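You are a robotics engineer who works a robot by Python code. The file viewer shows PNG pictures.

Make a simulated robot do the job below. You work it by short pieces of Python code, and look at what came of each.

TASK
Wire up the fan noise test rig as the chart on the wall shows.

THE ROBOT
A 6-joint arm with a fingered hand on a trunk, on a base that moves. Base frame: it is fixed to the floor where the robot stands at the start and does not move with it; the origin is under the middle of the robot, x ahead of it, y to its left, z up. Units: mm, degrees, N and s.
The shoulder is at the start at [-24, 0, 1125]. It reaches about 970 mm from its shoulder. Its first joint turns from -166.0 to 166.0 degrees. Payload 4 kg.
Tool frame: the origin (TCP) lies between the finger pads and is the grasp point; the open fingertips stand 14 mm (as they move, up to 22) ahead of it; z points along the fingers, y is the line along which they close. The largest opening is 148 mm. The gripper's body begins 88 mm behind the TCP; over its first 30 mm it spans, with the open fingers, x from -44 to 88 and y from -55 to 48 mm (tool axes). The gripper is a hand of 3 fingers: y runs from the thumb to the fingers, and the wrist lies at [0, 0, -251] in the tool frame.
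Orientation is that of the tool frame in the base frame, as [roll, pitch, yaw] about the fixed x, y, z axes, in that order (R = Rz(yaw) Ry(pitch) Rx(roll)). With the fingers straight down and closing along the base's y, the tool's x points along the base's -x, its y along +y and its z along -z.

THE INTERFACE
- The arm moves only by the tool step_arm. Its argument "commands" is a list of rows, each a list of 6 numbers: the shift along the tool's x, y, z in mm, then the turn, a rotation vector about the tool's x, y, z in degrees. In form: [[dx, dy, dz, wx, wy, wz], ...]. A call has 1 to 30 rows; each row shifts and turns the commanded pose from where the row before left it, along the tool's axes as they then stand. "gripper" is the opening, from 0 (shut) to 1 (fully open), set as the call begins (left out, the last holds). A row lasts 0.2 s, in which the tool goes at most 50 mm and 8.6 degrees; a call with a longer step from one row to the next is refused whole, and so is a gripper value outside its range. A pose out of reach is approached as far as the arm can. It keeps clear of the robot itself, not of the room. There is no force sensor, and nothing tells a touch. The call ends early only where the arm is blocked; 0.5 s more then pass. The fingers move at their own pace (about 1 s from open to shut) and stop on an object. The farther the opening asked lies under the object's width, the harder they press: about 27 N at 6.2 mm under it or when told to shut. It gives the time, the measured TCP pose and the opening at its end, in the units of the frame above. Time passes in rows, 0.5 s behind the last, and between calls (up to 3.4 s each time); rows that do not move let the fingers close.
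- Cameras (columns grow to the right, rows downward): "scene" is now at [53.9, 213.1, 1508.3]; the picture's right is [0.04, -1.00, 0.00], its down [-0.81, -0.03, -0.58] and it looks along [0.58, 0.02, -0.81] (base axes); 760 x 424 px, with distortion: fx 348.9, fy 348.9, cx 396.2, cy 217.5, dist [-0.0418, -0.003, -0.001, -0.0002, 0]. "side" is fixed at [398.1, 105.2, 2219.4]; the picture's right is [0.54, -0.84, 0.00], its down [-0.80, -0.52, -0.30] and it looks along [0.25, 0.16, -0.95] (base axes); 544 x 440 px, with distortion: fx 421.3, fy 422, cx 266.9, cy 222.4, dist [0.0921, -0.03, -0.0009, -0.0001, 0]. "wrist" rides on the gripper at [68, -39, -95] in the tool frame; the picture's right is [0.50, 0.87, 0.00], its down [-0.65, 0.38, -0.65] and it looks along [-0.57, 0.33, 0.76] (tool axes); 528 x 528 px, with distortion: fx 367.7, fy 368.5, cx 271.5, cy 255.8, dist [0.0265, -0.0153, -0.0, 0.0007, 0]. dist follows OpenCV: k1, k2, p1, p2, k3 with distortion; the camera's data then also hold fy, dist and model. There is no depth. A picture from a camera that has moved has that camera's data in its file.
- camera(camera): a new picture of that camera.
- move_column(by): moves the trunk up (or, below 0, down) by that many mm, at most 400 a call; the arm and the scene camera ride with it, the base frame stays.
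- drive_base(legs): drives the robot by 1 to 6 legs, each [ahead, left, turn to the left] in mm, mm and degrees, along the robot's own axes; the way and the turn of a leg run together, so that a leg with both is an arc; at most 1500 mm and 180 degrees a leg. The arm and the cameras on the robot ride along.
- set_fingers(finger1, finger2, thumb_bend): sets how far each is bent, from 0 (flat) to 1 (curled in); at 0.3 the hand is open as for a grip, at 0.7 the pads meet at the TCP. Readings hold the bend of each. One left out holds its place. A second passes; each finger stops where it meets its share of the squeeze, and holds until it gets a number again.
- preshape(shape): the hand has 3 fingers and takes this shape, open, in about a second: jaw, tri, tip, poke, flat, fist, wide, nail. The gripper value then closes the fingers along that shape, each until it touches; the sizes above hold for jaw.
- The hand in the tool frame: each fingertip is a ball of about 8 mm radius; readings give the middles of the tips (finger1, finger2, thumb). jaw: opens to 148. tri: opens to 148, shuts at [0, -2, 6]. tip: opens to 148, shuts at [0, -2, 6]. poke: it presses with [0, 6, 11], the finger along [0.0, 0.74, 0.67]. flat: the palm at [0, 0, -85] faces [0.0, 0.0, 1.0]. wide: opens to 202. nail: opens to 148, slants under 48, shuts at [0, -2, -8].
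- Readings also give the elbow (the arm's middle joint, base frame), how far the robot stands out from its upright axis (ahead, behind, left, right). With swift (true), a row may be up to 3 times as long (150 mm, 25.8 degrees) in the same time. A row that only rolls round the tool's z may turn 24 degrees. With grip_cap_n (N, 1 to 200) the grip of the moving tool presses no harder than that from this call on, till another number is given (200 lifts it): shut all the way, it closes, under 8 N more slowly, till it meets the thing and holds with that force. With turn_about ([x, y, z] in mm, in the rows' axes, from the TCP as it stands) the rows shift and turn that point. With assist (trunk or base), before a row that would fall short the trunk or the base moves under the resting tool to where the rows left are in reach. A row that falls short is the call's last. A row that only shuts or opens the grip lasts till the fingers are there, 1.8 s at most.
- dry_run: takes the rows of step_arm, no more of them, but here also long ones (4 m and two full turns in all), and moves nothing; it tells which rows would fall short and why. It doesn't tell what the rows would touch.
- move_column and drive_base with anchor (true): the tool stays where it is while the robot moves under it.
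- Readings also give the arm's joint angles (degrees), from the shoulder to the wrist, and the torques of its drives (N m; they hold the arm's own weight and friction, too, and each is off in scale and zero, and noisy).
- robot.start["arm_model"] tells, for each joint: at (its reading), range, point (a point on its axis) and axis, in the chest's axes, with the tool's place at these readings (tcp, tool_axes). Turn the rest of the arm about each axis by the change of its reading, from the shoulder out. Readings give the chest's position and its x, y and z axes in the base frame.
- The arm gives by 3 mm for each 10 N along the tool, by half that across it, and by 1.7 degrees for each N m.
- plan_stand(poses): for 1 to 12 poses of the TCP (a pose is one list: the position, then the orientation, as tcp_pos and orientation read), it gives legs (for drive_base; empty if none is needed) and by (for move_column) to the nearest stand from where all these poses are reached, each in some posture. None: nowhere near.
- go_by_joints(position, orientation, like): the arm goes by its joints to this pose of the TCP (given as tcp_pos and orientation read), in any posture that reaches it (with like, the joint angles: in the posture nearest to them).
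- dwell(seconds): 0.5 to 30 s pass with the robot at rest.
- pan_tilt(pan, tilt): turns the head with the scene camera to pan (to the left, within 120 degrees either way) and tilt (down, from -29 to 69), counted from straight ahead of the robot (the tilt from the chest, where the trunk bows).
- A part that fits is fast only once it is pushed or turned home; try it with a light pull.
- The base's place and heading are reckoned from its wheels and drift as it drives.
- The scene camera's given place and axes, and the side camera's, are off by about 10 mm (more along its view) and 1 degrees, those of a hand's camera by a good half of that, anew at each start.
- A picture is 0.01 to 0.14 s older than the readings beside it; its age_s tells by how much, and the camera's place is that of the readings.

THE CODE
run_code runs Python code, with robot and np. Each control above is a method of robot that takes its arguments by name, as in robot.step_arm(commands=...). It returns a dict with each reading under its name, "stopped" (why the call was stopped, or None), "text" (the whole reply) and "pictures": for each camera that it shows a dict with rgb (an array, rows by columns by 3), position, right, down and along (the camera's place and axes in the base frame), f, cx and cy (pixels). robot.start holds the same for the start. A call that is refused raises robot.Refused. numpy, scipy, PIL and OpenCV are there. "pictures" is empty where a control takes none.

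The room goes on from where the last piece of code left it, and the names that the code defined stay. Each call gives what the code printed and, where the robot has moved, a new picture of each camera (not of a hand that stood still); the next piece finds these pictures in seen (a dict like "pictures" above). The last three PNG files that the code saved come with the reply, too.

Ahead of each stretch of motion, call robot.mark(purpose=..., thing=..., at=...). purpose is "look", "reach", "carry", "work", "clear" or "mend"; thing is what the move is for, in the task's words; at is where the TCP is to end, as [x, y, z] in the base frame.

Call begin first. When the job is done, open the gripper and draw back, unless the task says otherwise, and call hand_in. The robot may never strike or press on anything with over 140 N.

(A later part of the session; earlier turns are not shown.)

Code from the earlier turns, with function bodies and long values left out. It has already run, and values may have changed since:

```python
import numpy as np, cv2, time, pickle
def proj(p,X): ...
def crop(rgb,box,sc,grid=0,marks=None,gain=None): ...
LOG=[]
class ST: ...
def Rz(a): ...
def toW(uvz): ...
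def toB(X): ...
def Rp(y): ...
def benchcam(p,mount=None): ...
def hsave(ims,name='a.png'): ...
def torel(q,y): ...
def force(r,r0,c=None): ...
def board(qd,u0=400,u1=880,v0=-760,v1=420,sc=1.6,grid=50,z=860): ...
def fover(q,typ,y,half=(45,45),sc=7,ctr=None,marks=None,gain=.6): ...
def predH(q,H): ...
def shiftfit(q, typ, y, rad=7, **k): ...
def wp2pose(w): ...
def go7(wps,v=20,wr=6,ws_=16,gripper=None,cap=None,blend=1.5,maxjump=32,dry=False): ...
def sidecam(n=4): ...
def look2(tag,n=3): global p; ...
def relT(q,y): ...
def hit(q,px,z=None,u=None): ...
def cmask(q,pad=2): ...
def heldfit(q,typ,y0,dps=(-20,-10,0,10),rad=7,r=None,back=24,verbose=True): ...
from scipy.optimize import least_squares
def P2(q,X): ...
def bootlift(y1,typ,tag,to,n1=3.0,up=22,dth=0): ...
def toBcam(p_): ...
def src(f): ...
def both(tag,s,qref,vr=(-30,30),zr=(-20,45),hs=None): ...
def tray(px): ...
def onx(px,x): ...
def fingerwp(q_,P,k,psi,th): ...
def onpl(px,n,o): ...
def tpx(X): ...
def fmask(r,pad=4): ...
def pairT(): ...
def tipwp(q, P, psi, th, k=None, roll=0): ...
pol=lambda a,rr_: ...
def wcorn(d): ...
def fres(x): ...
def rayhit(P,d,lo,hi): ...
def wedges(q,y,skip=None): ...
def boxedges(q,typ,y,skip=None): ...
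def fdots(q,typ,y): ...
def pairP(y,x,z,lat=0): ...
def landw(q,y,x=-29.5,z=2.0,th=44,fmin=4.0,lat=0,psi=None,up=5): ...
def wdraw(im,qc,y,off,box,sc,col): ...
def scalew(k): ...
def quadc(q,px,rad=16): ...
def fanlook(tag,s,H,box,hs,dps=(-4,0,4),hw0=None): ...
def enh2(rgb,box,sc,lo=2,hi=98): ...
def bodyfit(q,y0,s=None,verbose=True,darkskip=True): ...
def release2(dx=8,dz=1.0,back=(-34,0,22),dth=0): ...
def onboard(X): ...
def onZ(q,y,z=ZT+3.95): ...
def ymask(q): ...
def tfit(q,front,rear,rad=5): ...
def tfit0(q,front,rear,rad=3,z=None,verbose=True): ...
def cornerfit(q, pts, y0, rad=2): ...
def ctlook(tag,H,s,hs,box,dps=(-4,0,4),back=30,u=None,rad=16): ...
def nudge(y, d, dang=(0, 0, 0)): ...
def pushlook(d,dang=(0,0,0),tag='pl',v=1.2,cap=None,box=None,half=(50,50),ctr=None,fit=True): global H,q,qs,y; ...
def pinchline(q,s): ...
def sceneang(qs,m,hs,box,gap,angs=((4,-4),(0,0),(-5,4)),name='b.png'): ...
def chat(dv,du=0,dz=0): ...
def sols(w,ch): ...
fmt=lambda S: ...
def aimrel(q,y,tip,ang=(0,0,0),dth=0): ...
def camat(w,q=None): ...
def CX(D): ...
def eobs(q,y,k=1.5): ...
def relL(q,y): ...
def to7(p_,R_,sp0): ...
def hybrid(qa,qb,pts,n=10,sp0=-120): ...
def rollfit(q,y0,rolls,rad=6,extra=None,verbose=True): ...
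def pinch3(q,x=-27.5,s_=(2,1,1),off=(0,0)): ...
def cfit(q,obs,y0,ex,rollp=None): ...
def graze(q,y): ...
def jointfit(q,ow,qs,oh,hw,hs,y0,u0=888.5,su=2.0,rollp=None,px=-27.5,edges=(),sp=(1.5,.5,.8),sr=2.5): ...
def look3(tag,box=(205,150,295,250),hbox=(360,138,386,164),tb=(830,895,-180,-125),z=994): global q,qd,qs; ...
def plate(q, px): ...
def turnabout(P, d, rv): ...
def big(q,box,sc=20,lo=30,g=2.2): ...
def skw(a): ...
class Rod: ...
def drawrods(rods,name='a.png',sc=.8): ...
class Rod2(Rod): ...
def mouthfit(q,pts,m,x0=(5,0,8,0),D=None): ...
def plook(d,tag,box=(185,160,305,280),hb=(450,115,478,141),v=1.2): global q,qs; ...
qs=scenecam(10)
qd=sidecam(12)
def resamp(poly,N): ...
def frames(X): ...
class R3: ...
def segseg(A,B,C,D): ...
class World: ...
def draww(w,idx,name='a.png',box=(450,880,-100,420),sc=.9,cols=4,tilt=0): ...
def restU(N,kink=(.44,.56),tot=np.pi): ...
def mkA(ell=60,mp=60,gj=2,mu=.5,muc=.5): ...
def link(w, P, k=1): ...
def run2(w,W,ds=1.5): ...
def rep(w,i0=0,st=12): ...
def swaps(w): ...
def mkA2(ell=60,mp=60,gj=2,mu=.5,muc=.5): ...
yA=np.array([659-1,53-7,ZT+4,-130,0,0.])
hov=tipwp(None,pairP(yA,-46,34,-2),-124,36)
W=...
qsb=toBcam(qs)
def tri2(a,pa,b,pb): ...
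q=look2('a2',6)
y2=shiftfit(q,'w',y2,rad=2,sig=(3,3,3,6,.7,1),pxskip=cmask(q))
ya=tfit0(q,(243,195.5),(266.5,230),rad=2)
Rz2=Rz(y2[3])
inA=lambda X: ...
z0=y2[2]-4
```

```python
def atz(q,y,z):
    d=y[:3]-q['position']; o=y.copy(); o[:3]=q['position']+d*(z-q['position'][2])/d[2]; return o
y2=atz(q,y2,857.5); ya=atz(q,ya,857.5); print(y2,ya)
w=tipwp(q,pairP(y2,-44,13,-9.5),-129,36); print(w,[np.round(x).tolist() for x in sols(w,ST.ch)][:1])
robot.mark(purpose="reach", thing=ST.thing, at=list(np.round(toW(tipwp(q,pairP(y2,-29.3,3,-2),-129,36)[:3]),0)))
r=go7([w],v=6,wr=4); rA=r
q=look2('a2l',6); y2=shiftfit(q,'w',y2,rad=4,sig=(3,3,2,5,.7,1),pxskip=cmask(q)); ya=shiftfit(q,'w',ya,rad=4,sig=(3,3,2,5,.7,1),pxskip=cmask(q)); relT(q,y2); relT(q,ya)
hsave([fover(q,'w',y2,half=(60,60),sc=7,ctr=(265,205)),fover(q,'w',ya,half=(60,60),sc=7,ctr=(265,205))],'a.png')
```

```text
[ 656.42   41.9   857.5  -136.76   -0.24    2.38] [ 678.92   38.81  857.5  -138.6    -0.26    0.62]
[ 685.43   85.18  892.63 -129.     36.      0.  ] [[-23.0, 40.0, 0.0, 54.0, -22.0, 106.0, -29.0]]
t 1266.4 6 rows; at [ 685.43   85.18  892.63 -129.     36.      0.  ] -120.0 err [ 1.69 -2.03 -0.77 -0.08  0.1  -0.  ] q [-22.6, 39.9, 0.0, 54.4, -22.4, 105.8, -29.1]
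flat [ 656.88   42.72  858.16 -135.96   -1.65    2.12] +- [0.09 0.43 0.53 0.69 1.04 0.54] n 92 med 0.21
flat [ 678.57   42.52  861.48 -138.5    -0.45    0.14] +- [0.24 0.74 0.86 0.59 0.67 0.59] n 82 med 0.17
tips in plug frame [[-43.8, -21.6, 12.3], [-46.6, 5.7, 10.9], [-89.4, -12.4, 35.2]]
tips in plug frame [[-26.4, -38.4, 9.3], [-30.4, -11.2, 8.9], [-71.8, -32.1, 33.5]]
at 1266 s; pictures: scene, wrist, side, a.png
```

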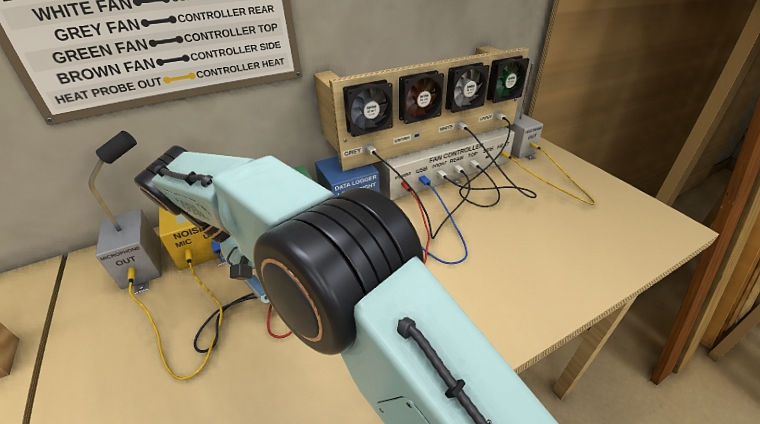

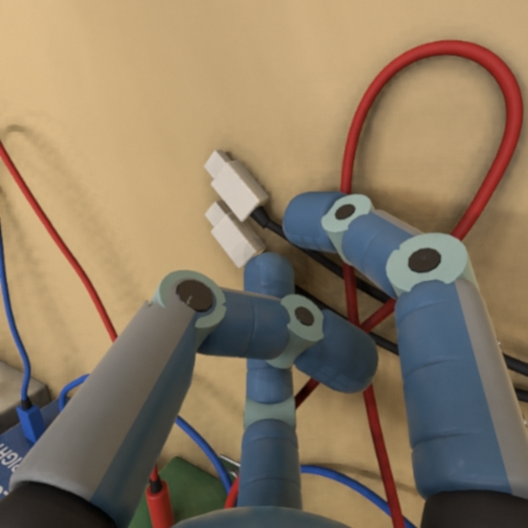

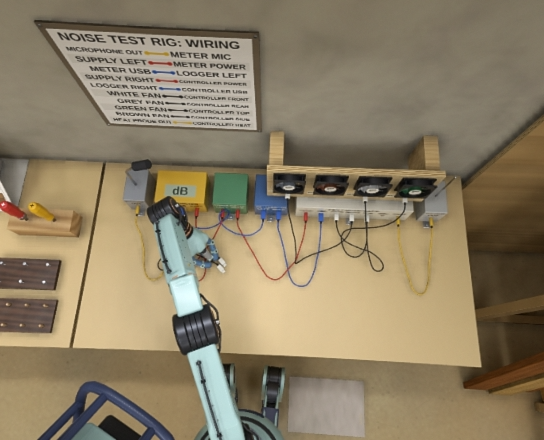

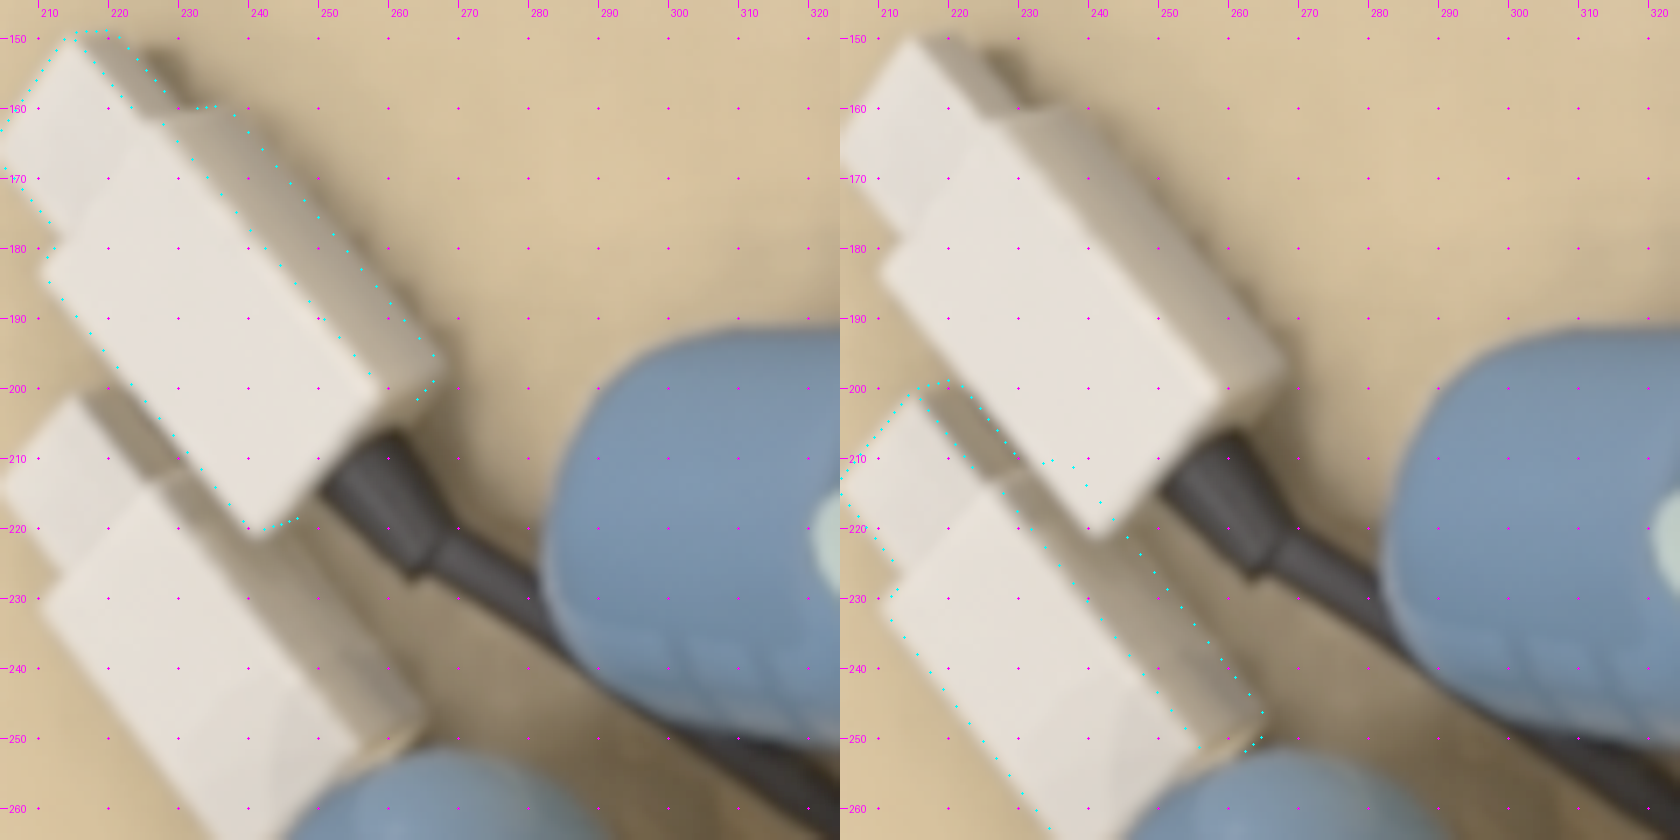

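```python
y2=atz(q,y2,859.3); relT(q,y2)
wa=tipwp(q,pairP(y2,-45.5,4.6,-8.8),-129,36); wb=tipwp(q,pairP(y2,-29.8,4.2,-1.5),-129,36); print(wa-ST.w,wb-ST.w)
r=go7([wa,wb],v=[3,2.6],blend=1); print(force(r,rA)[0],r['fingertips'])
q=look2('a2l2',6); y2=shiftfit(q,'w',y2,rad=6,sig=(3,3,1,6,.7,1),pxskip=cmask(q)); relT(q,y2)
fover(q,'w',y2,half=(65,65),sc=7,ctr=(260,215)).save('a.png')
```

```text
tips in plug frame [[-43.2, -20.9, 11.1], [-46.0, 6.4, 9.8], [-88.8, -11.7, 34.0]]
[ 0.02  1.69 -6.86  0.   -0.    0.  ] [ -6.19 -14.47  -7.26   0.    -0.     0.  ]
t 1268.9 11 rows; at [ 679.24   70.71  885.37 -129.     36.      0.  ] -120.0 err [ 2.68 -0.17 -0.21  0.02  0.1   0.1 ] q [-21.4, 38.1, 0.0, 58.9, -22.5, 103.0, -29.2]
[-0.31 -1.06 -3.32] [[12.7, 8.2, 6.3], [-14.7, 7.6, 6.6], [-0.6, 27.8, -38.2]]
flat [ 657.36   43.65  858.   -136.08   -2.02    1.77] +- [0.1  0.37 0.51 0.53 0.73 0.54] n 84 med 0.16
tips in plug frame [[-28.2, -14.0, 5.6], [-30.9, 13.3, 4.8], [-72.4, -5.3, 28.2]]
at 1269 s; pictures: scene, wrist, side, a.png
```

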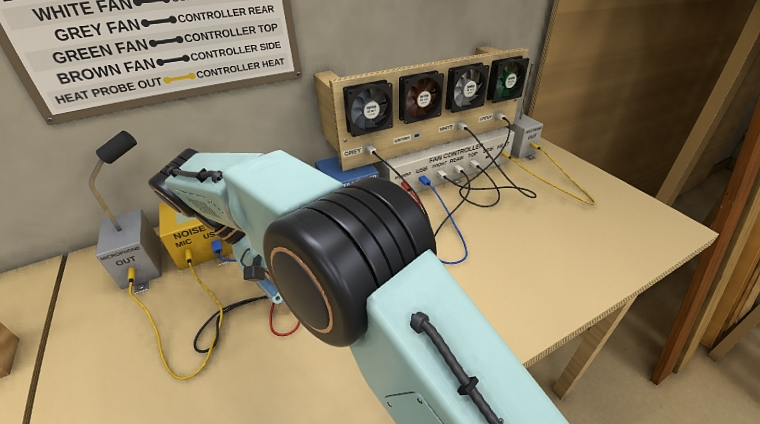

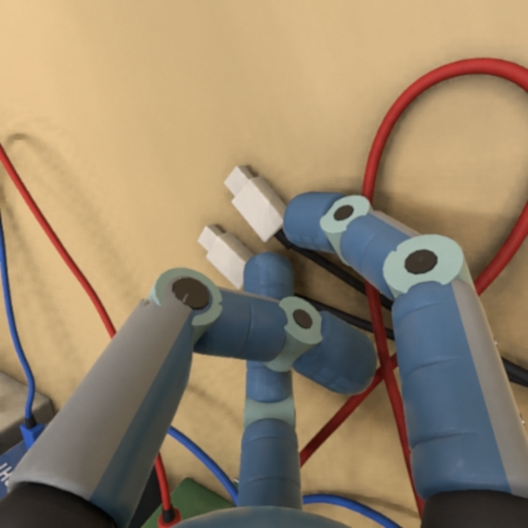

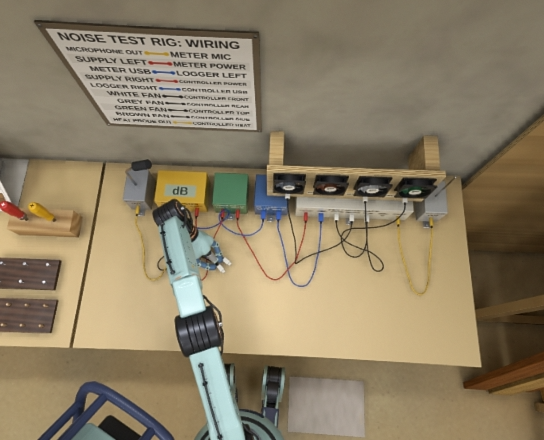

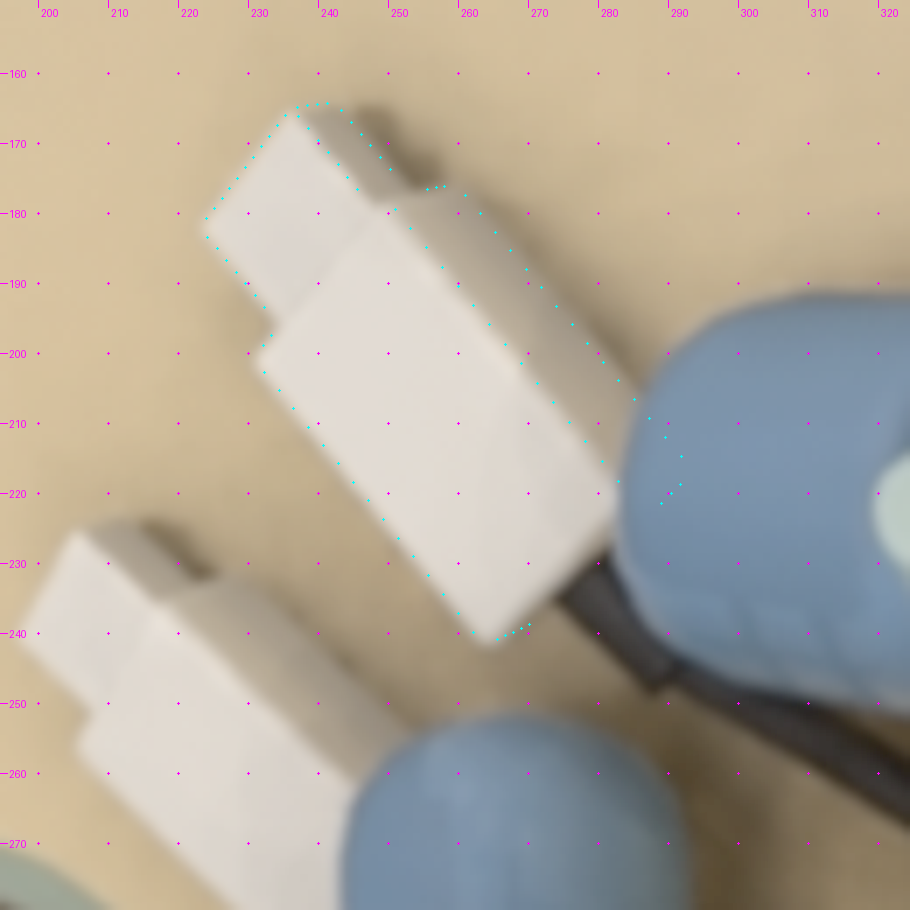

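```python
r=go7([ST.w+[0,0,-1.6,0,0,0]],v=4); print(force(r,rA)[0],r['fingertips'])
q=look2('a2l3',4); y1=shiftfit(q,'w',y2,rad=3,sig=(3,3,1,6,.7,1),pxskip=cmask(q)); relT(q,y1); H=torel(q,y1)
r=bootlift(y1,'w','a2',(735,45,885),up=22)
q=look2('a2h',5); y=heldfit(q,'w',predH(q,H),dps=(-20,-10,0,10),rad=7,back=29); H=torel(q,y)
fover(q,'w',y,half=(65,65),sc=7,ctr=(255,215)).save('a.png')
```

```text
t 1269.8 2 rows; at [ 679.24   70.71  883.77 -129.     36.      0.  ] -120.0 err [ 1.08 -1.32  0.29 -0.08  0.1  -0.  ] q [-21.4, 38.1, 0.0, 59.2, -22.6, 102.7, -29.0]
[-0.03  0.32 -2.5 ] [[13.3, 6.9, 5.3], [-12.3, 7.6, 3.5], [0.1, 29.3, -38.5]]
flat [ 657.29   43.29  858.58 -136.16   -2.2     1.96] +- [0.09 0.31 0.42 0.5  0.65 0.52] n 85 med 0.19
tips in plug frame [[-27.2, -15.1, 5.3], [-32.0, 10.2, 5.2], [-73.2, -6.7, 25.4]]
[[6.3, 2.8, 3.3], [-7.1, 2.5, 3.4], [-0.3, 27.3, -40.7]]
t 1272.7 5 rows; at [ 679.24   70.71  886.77 -129.     36.      0.  ] -120.0 err [ 0.8  -2.53 -1.41  0.02  0.2   0.1 ] q [-21.4, 37.9, 0.0, 59.4, -22.6, 102.7, -29.1]
[[6.3, 2.8, 3.3], [-7.1, 2.5, 3.4], [-0.2, 27.2, -43.4]]
t 1273.9 5 rows; at [ 679.24   70.71  891.77 -129.     36.      0.  ] -120.0 err [-0.05 -2.02 -0.71  0.02  0.2   0.1 ] q [-21.4, 37.6, 0.0, 59.0, -22.6, 103.3, -29.3]
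[[6.3, 2.8, 3.3], [-7.1, 2.5, 3.4], [-0.2, 27.2, -43.4]]
t 1275.2 5 rows; at [ 679.24   70.71  905.77 -129.     36.      0.  ] -120.0 err [ 0.01 -1.71 -1.91  0.02  0.2   0.1 ] q [-21.6, 37.1, 0.0, 57.5, -22.8, 105.2, -30.0]
[[6.3, 2.8, 3.3], [-7.1, 2.5, 3.4], [-0.2, 27.2, -43.4]]
flat [ 659.85   41.44  885.6  -129.38    7.76    3.1 ] +- [0.2  0.69 0.83 2.3  3.7  0.74] n 52 med 0.12
score 24.2 [[-26.1, -7.3, 6.8], [-25.9, 6.1, 6.2], [-69.8, 0.5, 35.9]] th_eff 28.2
at 1275 s; pictures: scene, wrist, side, a.png
```

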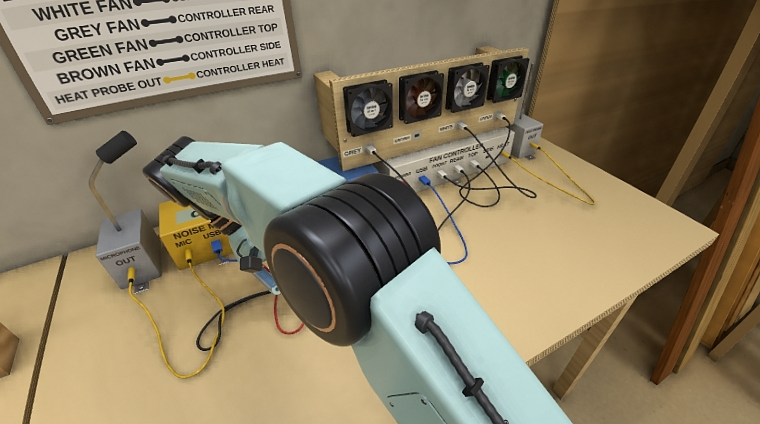

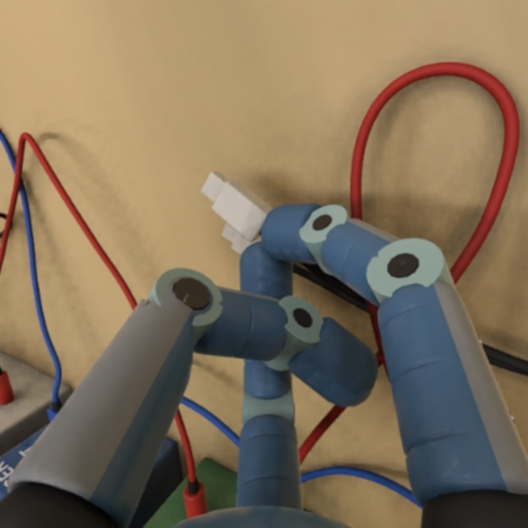

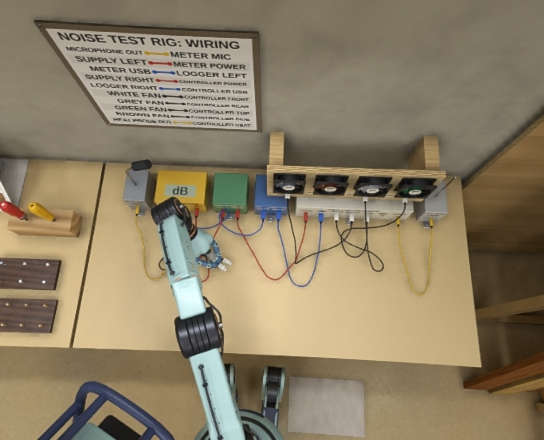

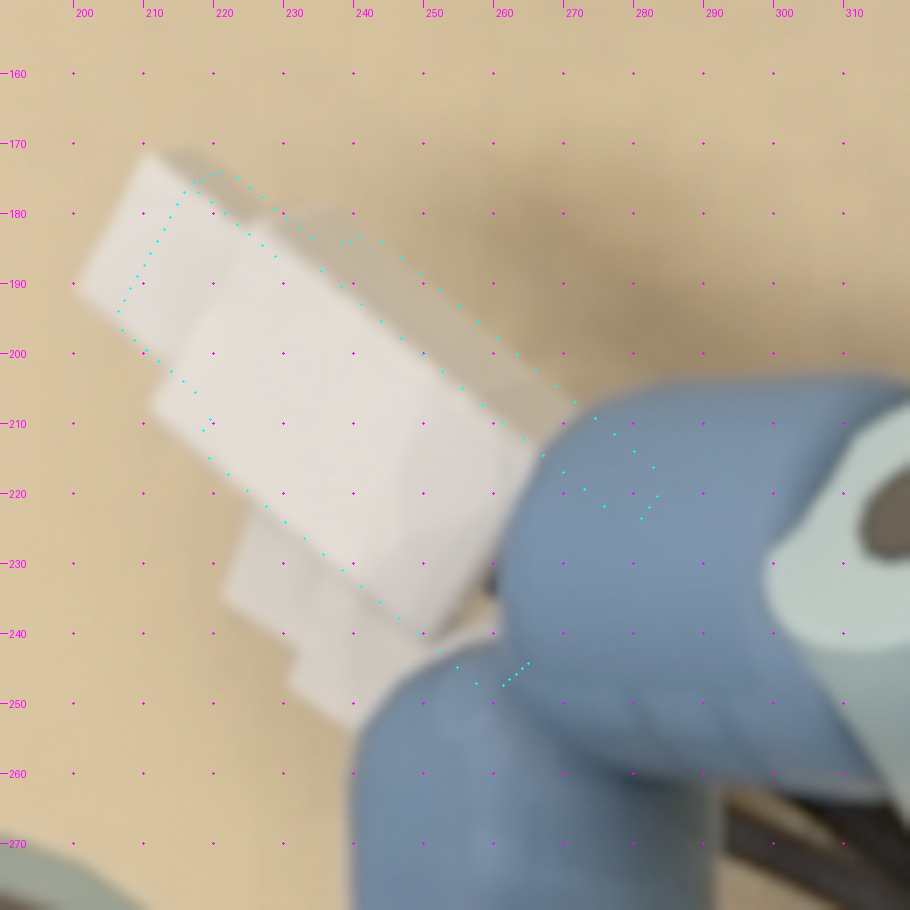

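```python
e=LOG[-2]; print(e['tag']); qq=benchcam(e['pics']['wrist']); qq['mask']=q['mask']
ya=cornerfit(qq,{'FR':(219,236),'FL':(205,256),'TL':(196.5,240),'TR':(205,224.5)},np.array([683,33,859,-122,0,0.])); ya=atz(qq,ya,859); print(ya)
robot.mark(purpose="carry", thing=ST.thing, at=list(np.round(toW(np.array([729.5,54,886.5])),0)))
r=go7([np.array([700,63,903,-118,36,0]),np.array([727,55,899,-101,36,0]),np.array([729.5,54,886.5,-100,36,0])],v=[9,9,5],wr=5); print(force(r,rA)[0],r['fingertips'])
q=look2('a2s',5); crop(q['rgb'],(150,60,430,340),3.2,grid=20).save('a.png')
```

```text
a2l3
[ 681.9   26.2  859.2 -131.6    5.5   -0.9] [-0.3 -0.2  0.3  0.2 -0.3 -0.3  0.3  0.2 -0.3  0.2 -0. ]
[ 682.03   25.98  859.   -131.63    5.54   -0.95]
t 1277.6 10 rows; at [ 729.5   54.   886.5 -100.    36.     0. ] -120.0 err [ 0.62 -0.38 -1.23 -0.08  0.   -0.  ] q [-23.1, 36.2, 0.0, 62.8, -34.8, 90.8, -51.9]
[ 0.86 -0.12 -0.07] [[6.3, 2.8, 3.3], [-7.1, 2.5, 3.4], [0.0, 27.4, -42.4]]
at 1278 s; pictures: scene, wrist, side, a.png
```

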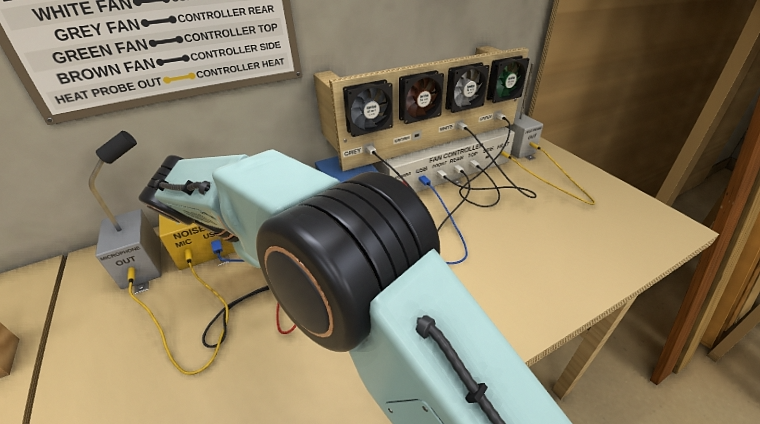

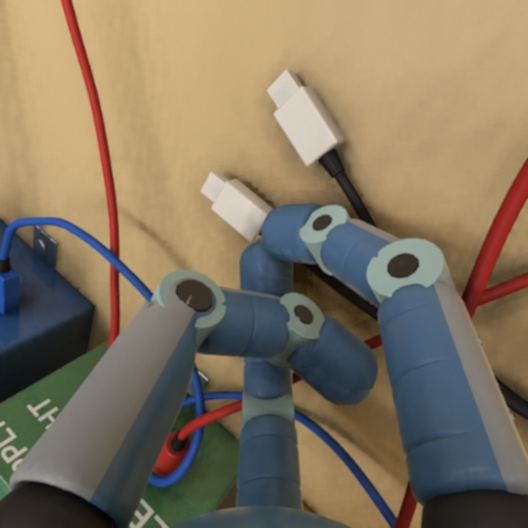

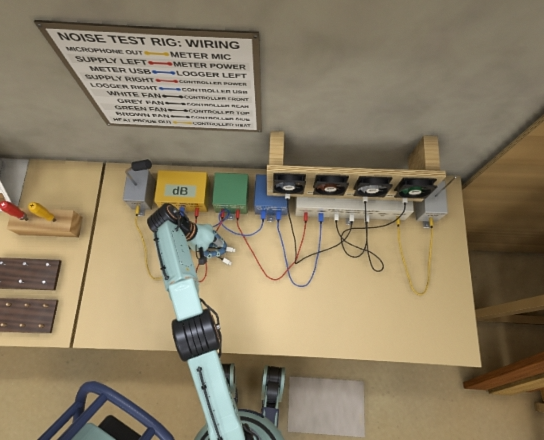

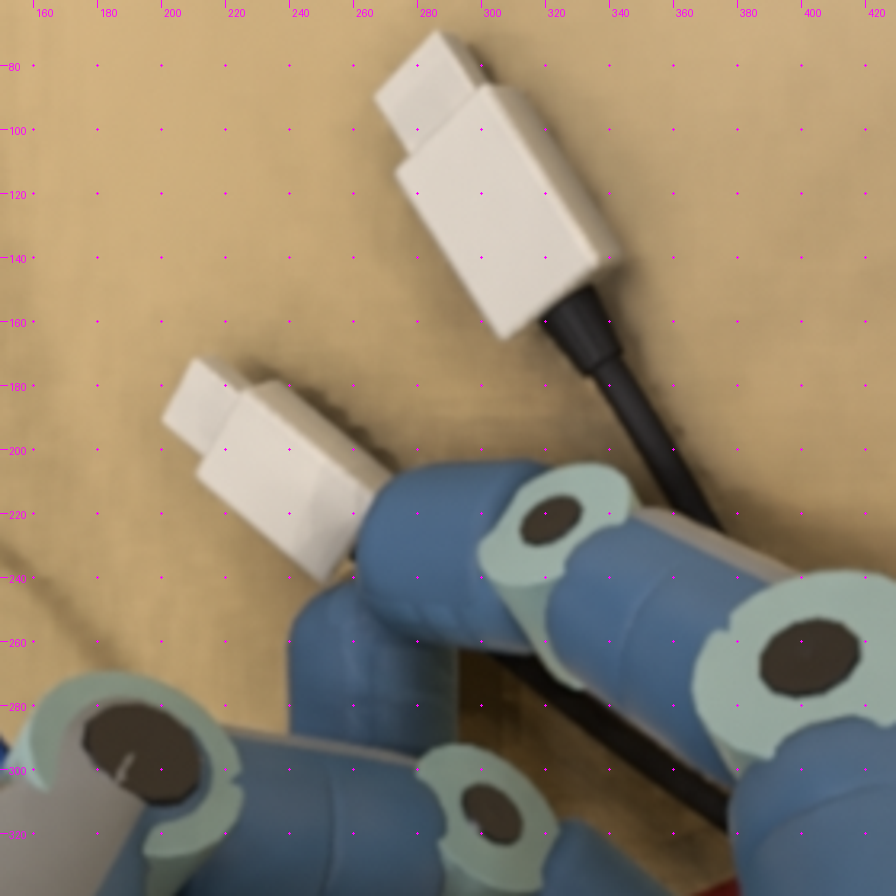

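```python
ya=cornerfit(q,{'FR':(301,86),'FL':(273,113.5),'RL':(306.5,165.5),'RR':(337,141.5)},np.array([683,26,859,-125,0,0.])); ya=shiftfit(q,'w',ya,rad=2,sig=(3,3,3,6,.7,1),pxskip=cmask(q))
y2=heldfit(q,'w',predH(q,H),dps=(-5,0,5),rad=7,back=29); ya=atz(q,ya,859); print(ya); relT(q,ya)
robot.mark(purpose="clear", thing=ST.thing, at=list(np.round(toW(ST.w[:3]+[0,3,16]),0)))
r=robot.set_fingers(finger1=.662,finger2=.662); ST.r=r; print(r['fingertips'],force(r,rA)[0])
q=look2('a2o',3)
w=tipwp(q,pairP(ya,-30,15),ya[3],36); print(w,[np.round(x).tolist() for x in sols(w,ST.ch)][:1])
w0=ST.w.copy(); r=go7([w0+[0,2,17,0,0,0]],v=6)
robot.mark(purpose="reach", thing=ST.thing, at=list(np.round(toW(w[:3]-[0,0,12]),0)))
r=go7([np.r_[w[:2]*.8+w0[:2]*.2,w0[2]+17,w[3:]],w],v=[9,5],wr=6); rA=r
q=look2('a1l',5); ya=shiftfit(q,'w',ya,rad=6,sig=(3,3,2,5,.7,1),pxskip=cmask(q)); relT(q,ya)
fover(q,'w',ya,half=(80,80),sc=5.5,ctr=(250,215)).save('a.png')
```

```text
[ 684.5   21.3  853.6 -116.9    2.3   -0.7] [ 0.1 -0.1 -0.1  0.1  0.1 -0.1 -0.1  0.1  0.3  0.1 -0. ]
flat [ 684.02   21.93  855.55 -117.16    1.78    2.25] +- [0.07 0.16 0.33 0.33 0.79 0.55] n 95 med 0.21
flat [725.92  13.86 865.64 -97.46   2.8    5.12] +- [0.33 0.41 0.58 0.85 1.38 0.61] n 83 med 0.05
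score 42.2 [[-30.4, -6.4, 5.4], [-29.5, 6.9, 4.3], [-75.7, 4.2, 29.3]] th_eff 33.2
[ 683.35   23.6   859.   -117.16    1.78    2.25]
tips in plug frame [[-36.9, 26.0, 10.1], [-40.6, 38.9, 9.8], [-82.8, 19.2, 34.3]]
[[13.9, 7.3, 6.0], [-13.2, 6.2, 6.8], [0.0, 27.4, -42.4]] [1.18 0.26 0.39]
[ 699.72   57.79  896.13 -117.16   36.      0.  ] [[-22.0, 37.0, 0.0, 60.0, -28.0, 100.0, -40.0]]
t 1280.0 4 rows; at [ 729.5   56.   903.5 -100.    36.     0. ] -120.0 err [ 1.6  -0.77 -1.11 -0.18 -0.2  -0.  ] q [-23.3, 35.6, 0.0, 60.9, -34.8, 92.9, -53.1]
t 1281.6 6 rows; at [ 699.72   57.79  896.13 -117.16   36.      0.  ] -120.0 err [-0.36 -1.79 -1.16  0.08  0.1   0.1 ] q [-21.9, 36.7, 0.0, 60.0, -28.3, 99.4, -39.7]
flat [ 684.57   23.08  858.25 -117.59    1.16    2.48] +- [0.19 0.41 0.61 0.58 0.91 0.58] n 80 med 0.05
tips in plug frame [[-29.7, -14.1, 17.7], [-28.6, 13.0, 16.5], [-72.5, -0.0, 42.2]]
at 1282 s; pictures: scene, wrist, side, a.png
```

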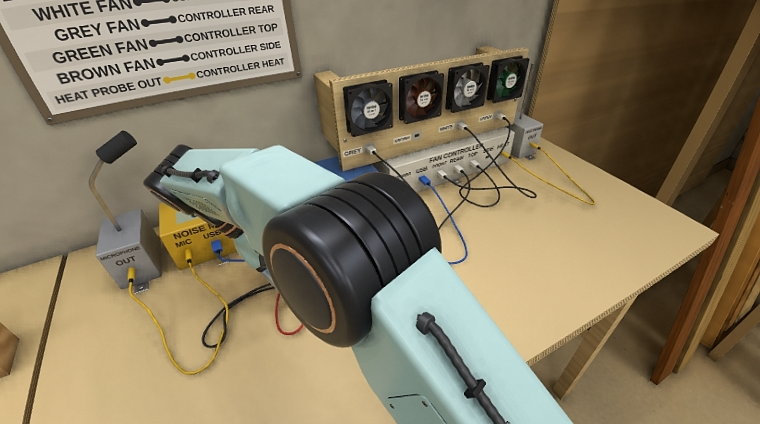

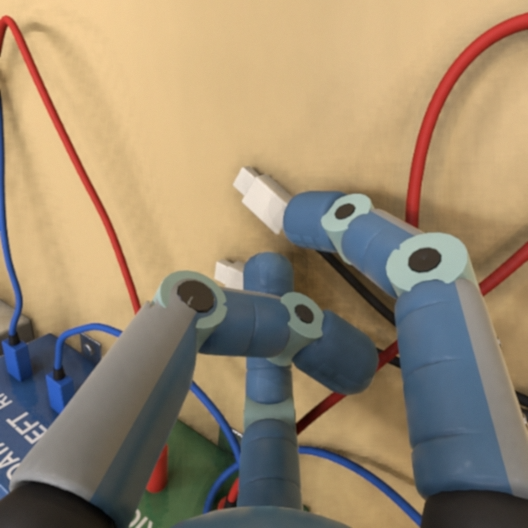

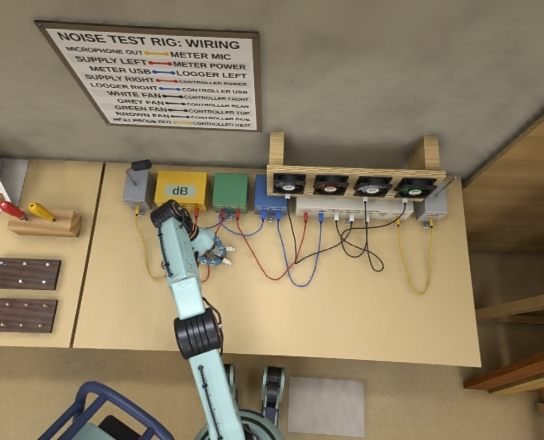

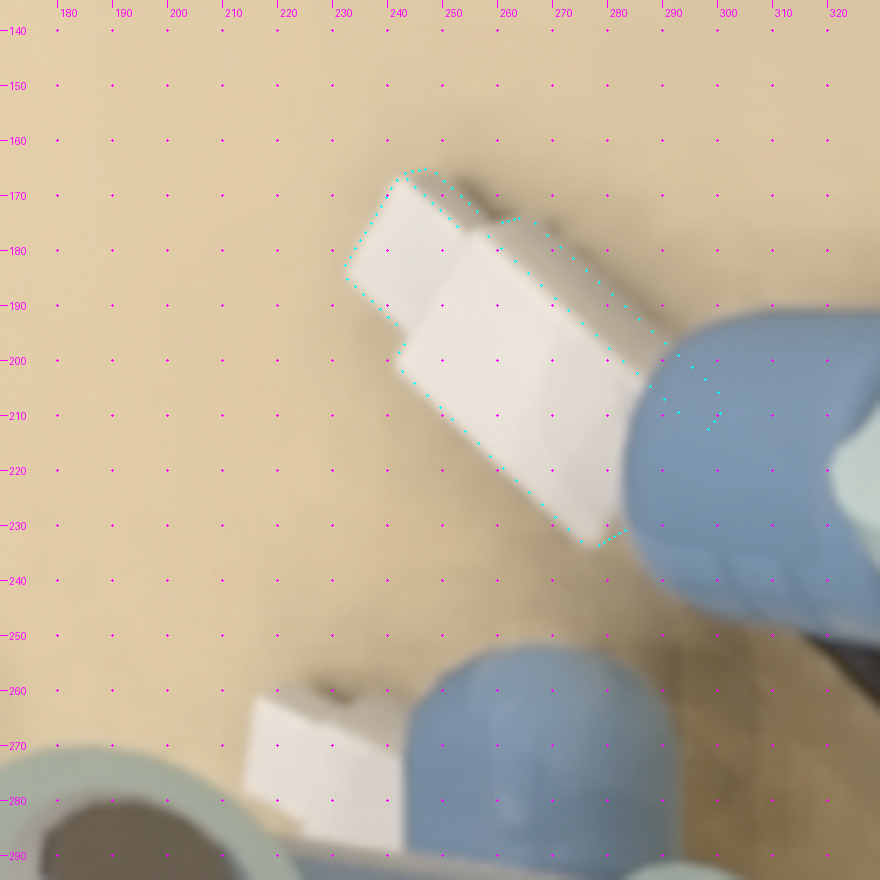

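```python
w5=tipwp(q,pairP(ya,-29.5,2.5),ya[3],36); print(w5)
r=go7([w5],v=3.5); F=force(r,rA)[0]; print(F)
for k in range(3):
    if F[2]<-4.5: break
    r=go7([ST.w+[0,0,-1.3,0,0,0]],v=4); F=force(r,rA)[0]; print(F)
q=look2('a1l2',4); y1=shiftfit(q,'w',ya,rad=4,sig=(3,3,2,5,.7,1),pxskip=cmask(q)); T=relT(q,y1); H=torel(q,y1)
fover(q,'w',y1,half=(65,65),sc=7,ctr=(255,215)).save('b.png')
if abs(T[:2,0].mean()+29.5)<2 and abs(T[:2,1].mean())<2.5 and T[:2,2].mean()<5.5:
    r=bootlift(y1,'w','a1',(760,45,886),up=22)
    q=look2('a1h',5); y=heldfit(q,'w',predH(q,H),dps=(-20,-10,0,10),rad=7,back=29); H=torel(q,y)
    fover(q,'w',y,half=(65,65),sc=7,ctr=(255,215)).save('a.png')
```

```text
[ 700.9    57.22  882.18 -117.59   36.      0.  ]
t 1283.3 6 rows; at [ 700.9    57.22  882.18 -117.59   36.      0.  ] -120.0 err [-0.07  0.95  1.78 -0.09  0.2   0.1 ] q [-21.8, 37.7, 0.0, 59.9, -28.0, 98.7, -38.9]
[ 1.49 -0.11 -9.51]
flat [ 684.19   22.98  857.16 -116.09   -1.1     2.35] +- [0.17 0.38 0.52 0.76 1.22 0.53] n 87 med 0.17
tips in plug frame [[-31.2, -12.1, 6.8], [-29.8, 13.6, 4.3], [-76.4, 2.5, 28.2]]
at 1283 s; pictures: scene, wrist, side, b.png
```

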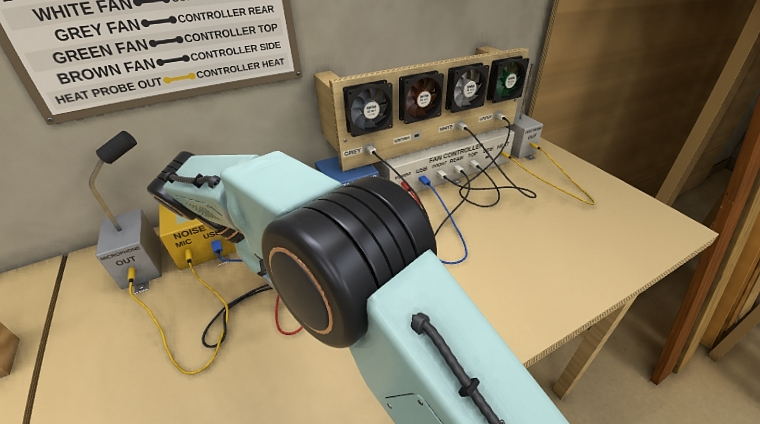

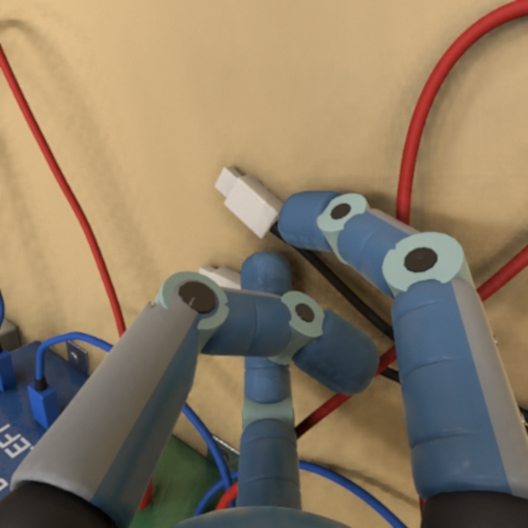

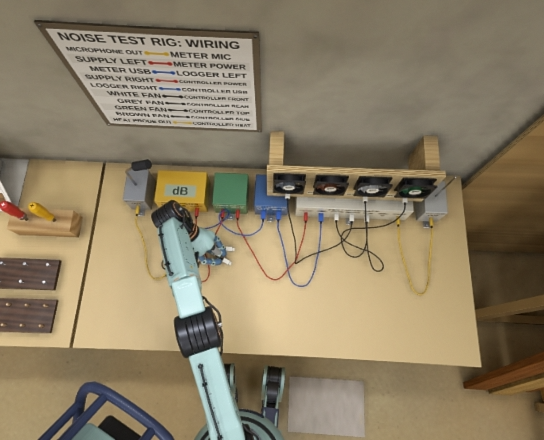

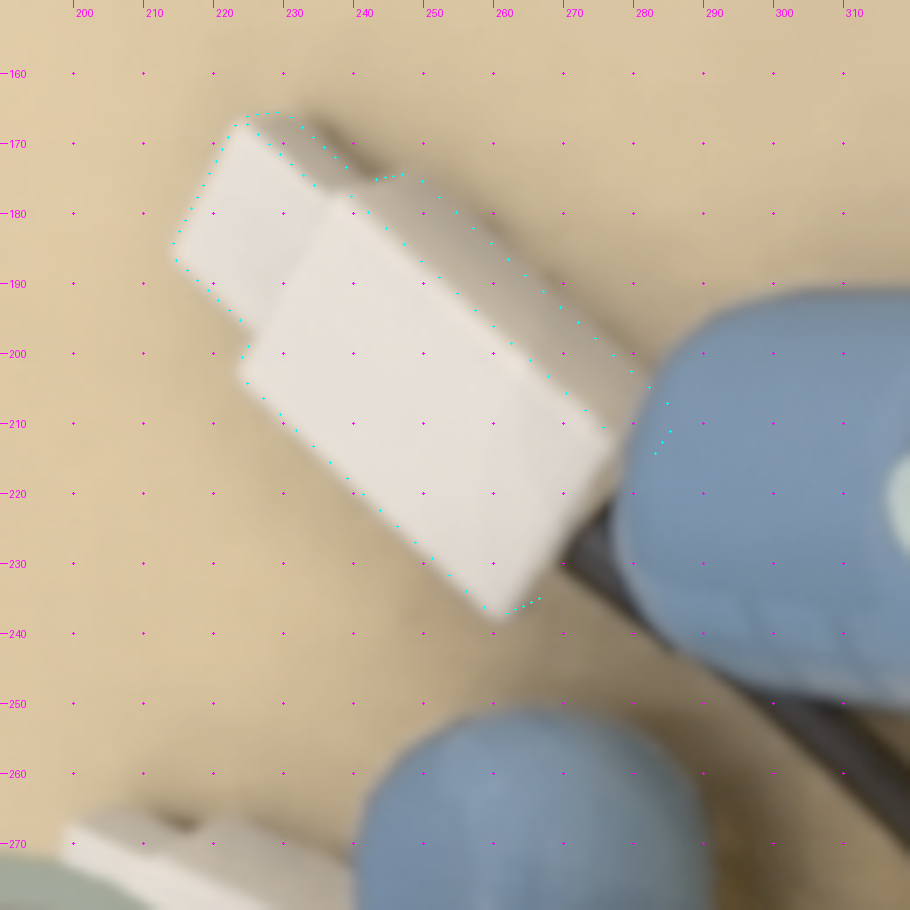

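```python
r=bootlift(y1,'w','a1',(762,48,886),up=23)
q=look2('a1h',5); y=heldfit(q,'w',predH(q,H),dps=(-20,-10,0,10),rad=7,back=29); H=torel(q,y)
fover(q,'w',y,half=(65,65),sc=7,ctr=(255,215)).save('a.png')
qd=sidecam(8); board(qd,600,880,-60,340,4,25,z=862).save('b.png')
```

```text
[[6.1, 3.2, 3.4], [-6.8, 2.5, 3.3], [-0.1, 27.4, -42.2]]
t 1285.3 5 rows; at [ 700.9    57.22  885.18 -117.59   36.      0.  ] -120.0 err [ 1.42 -0.64 -0.42 -0.09  0.2   0.1 ] q [-21.7, 37.7, 0.0, 60.0, -28.1, 98.6, -39.0]
[[6.1, 3.2, 3.4], [-6.8, 2.5, 3.3], [-0.1, 27.4, -42.2]]
t 1286.5 5 rows; at [ 700.9    57.22  890.18 -117.59   36.      0.  ] -120.0 err [ 0.5  -0.43 -1.92 -0.09  0.2   0.1 ] q [-21.8, 37.5, 0.0, 59.5, -28.1, 99.3, -39.3]
[[6.1, 3.2, 3.4], [-6.8, 2.5, 3.3], [-0.1, 27.4, -42.2]]
t 1288.0 5 rows; at [ 700.9    57.22  905.18 -117.59   36.      0.  ] -120.0 err [ 0.39 -0.6  -1.12 -0.09  0.2   0.1 ] q [-21.9, 36.8, 0.0, 58.3, -28.2, 101.0, -40.1]
[[6.1, 3.2, 3.4], [-6.8, 2.5, 3.3], [-0.1, 27.4, -42.2]]
flat [ 686.82   21.78  890.76 -117.08   13.04   -1.27] +- [0.2  0.46 0.55 0.96 1.54 0.58] n 84 med 0.06
score 32.3 [[-28.3, -6.9, 4.2], [-27.5, 6.0, 4.9], [-68.4, -0.9, 36.8]] th_eff 23.0
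at 1288 s; pictures: scene, wrist, side, a.png, b.png
```

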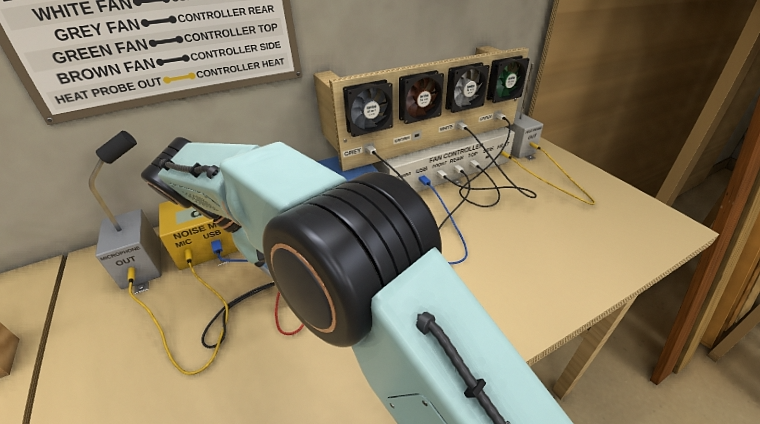

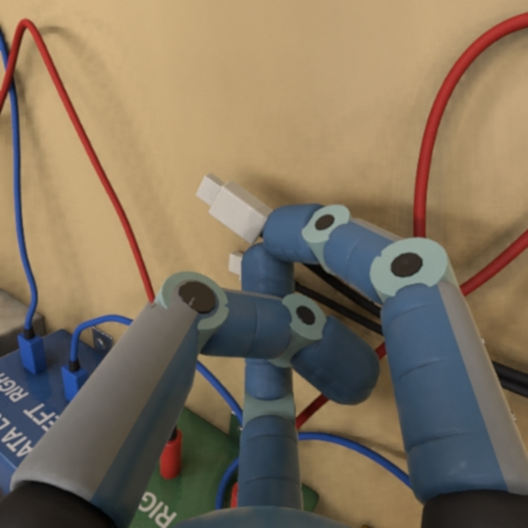

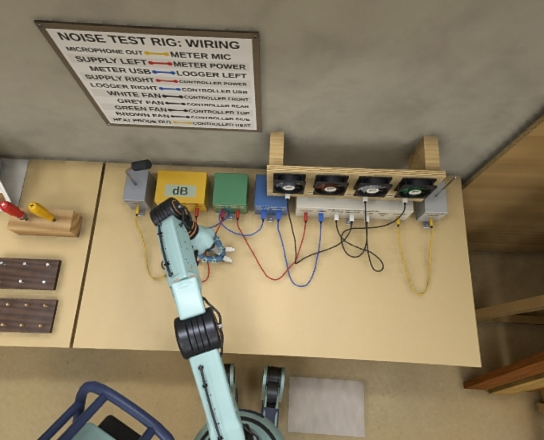

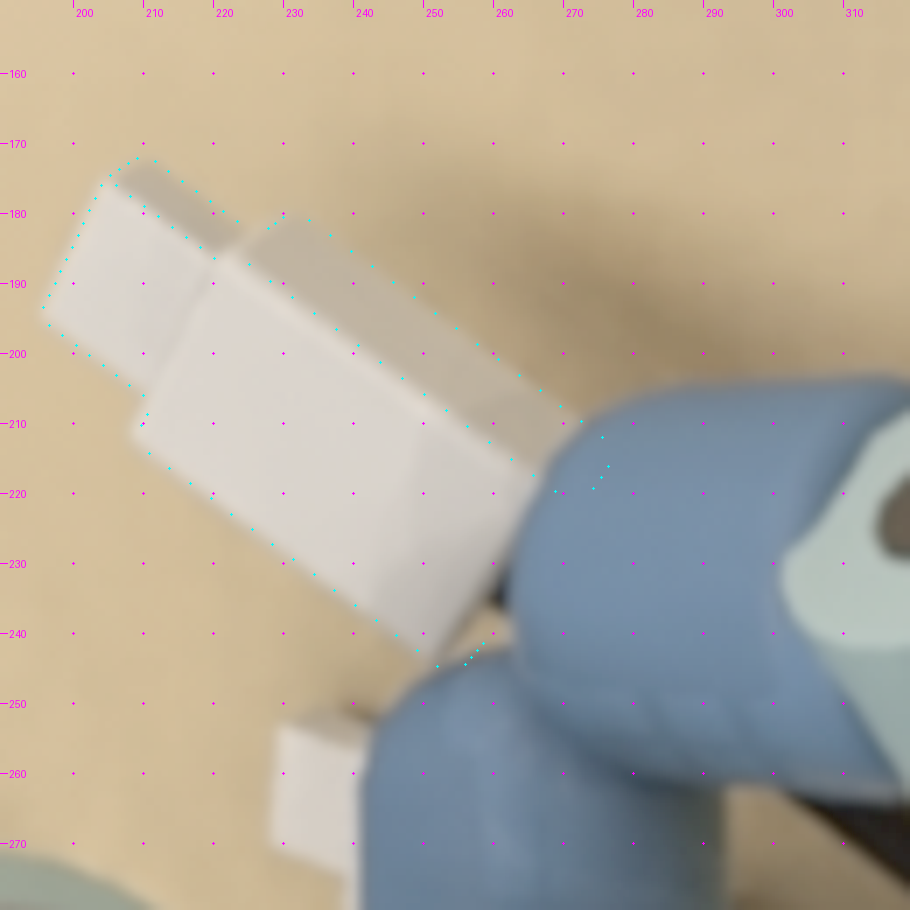

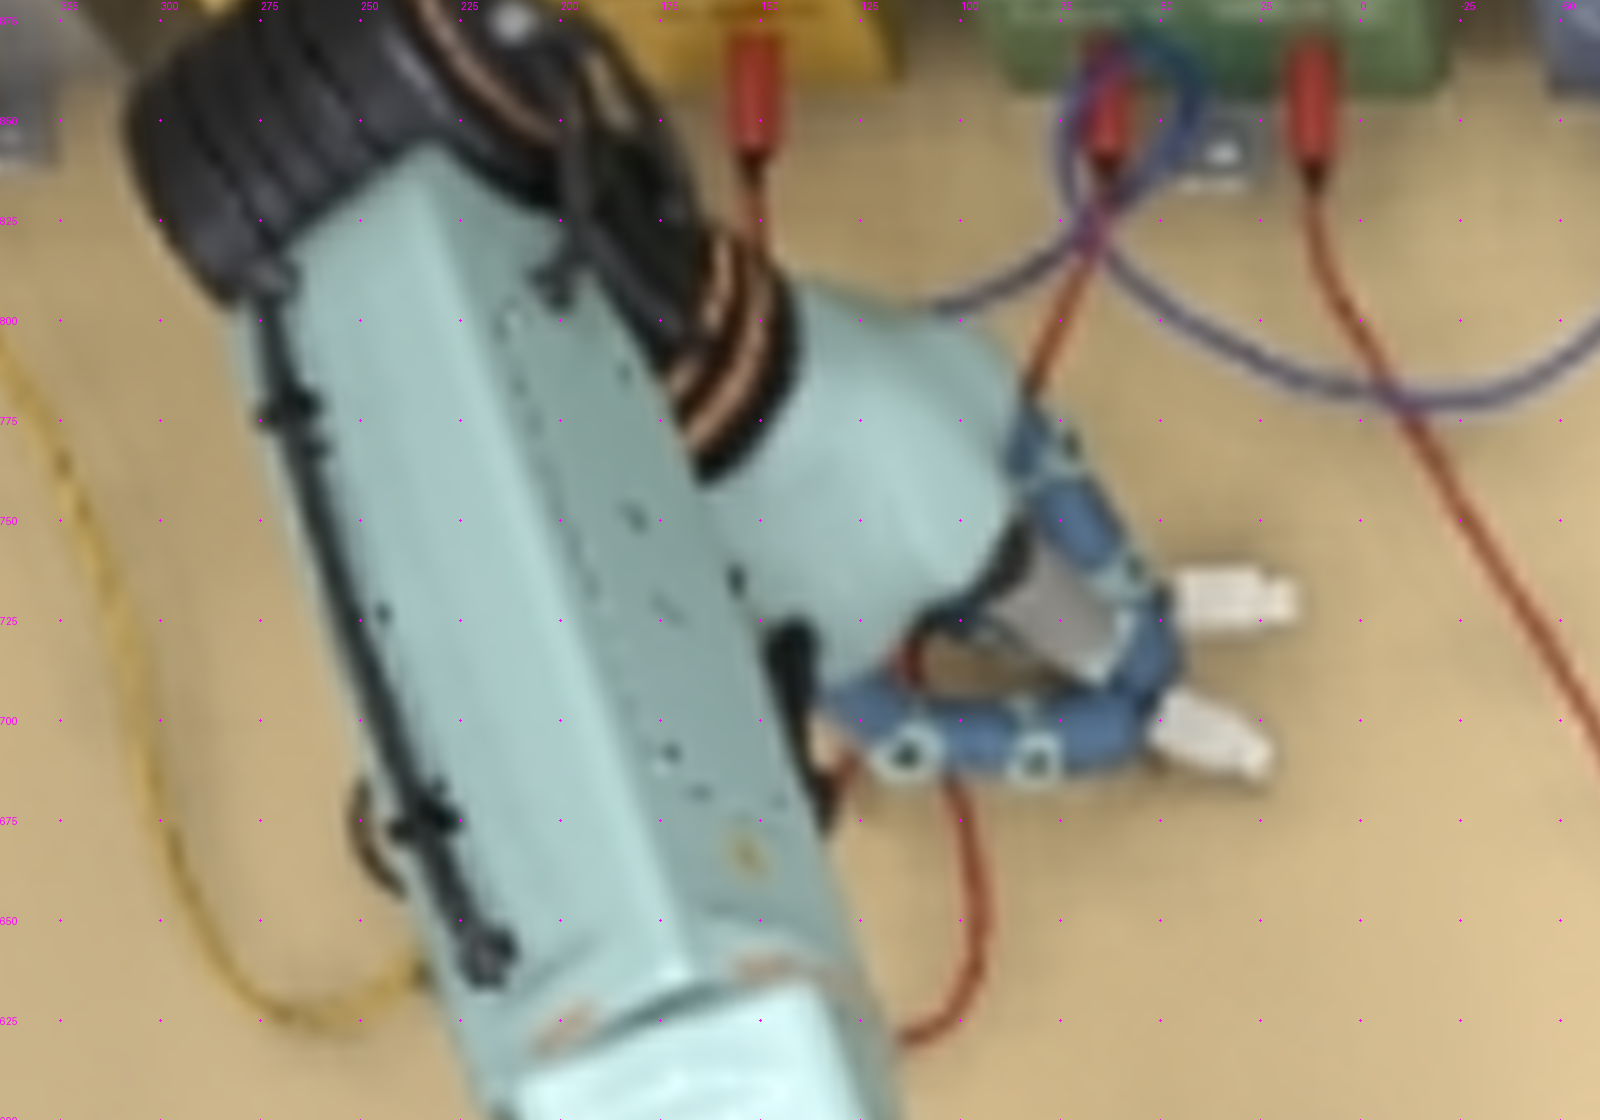

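```python
r=go7([np.array([728,57,906,-100,36,0]),np.array([755,55,901,-77,36,0]),np.array([757,55,886.5,-76,36,0])],v=[8,8,5],wr=5); print(force(r,rA)[0],r['fingertips'])
q=look2('a1s',5); crop(q['rgb'],(150,60,430,340),3.2,grid=20).save('a.png')
```

```text
t 1290.9 13 rows; at [757.   55.  886.5 -76.   36.    0. ] -120.0 err [-0.18 -1.66 -1.6  -0.18 -0.3  -0.  ] q [-24.1, 30.7, 0.0, 73.1, -42.1, 75.5, -66.8]
[ 1.74 -0.54 -2.05] [[6.1, 3.2, 3.4], [-6.8, 2.5, 3.3], [-0.1, 27.4, -42.2]]
at 1291 s; pictures: scene, wrist, side, a.png
```

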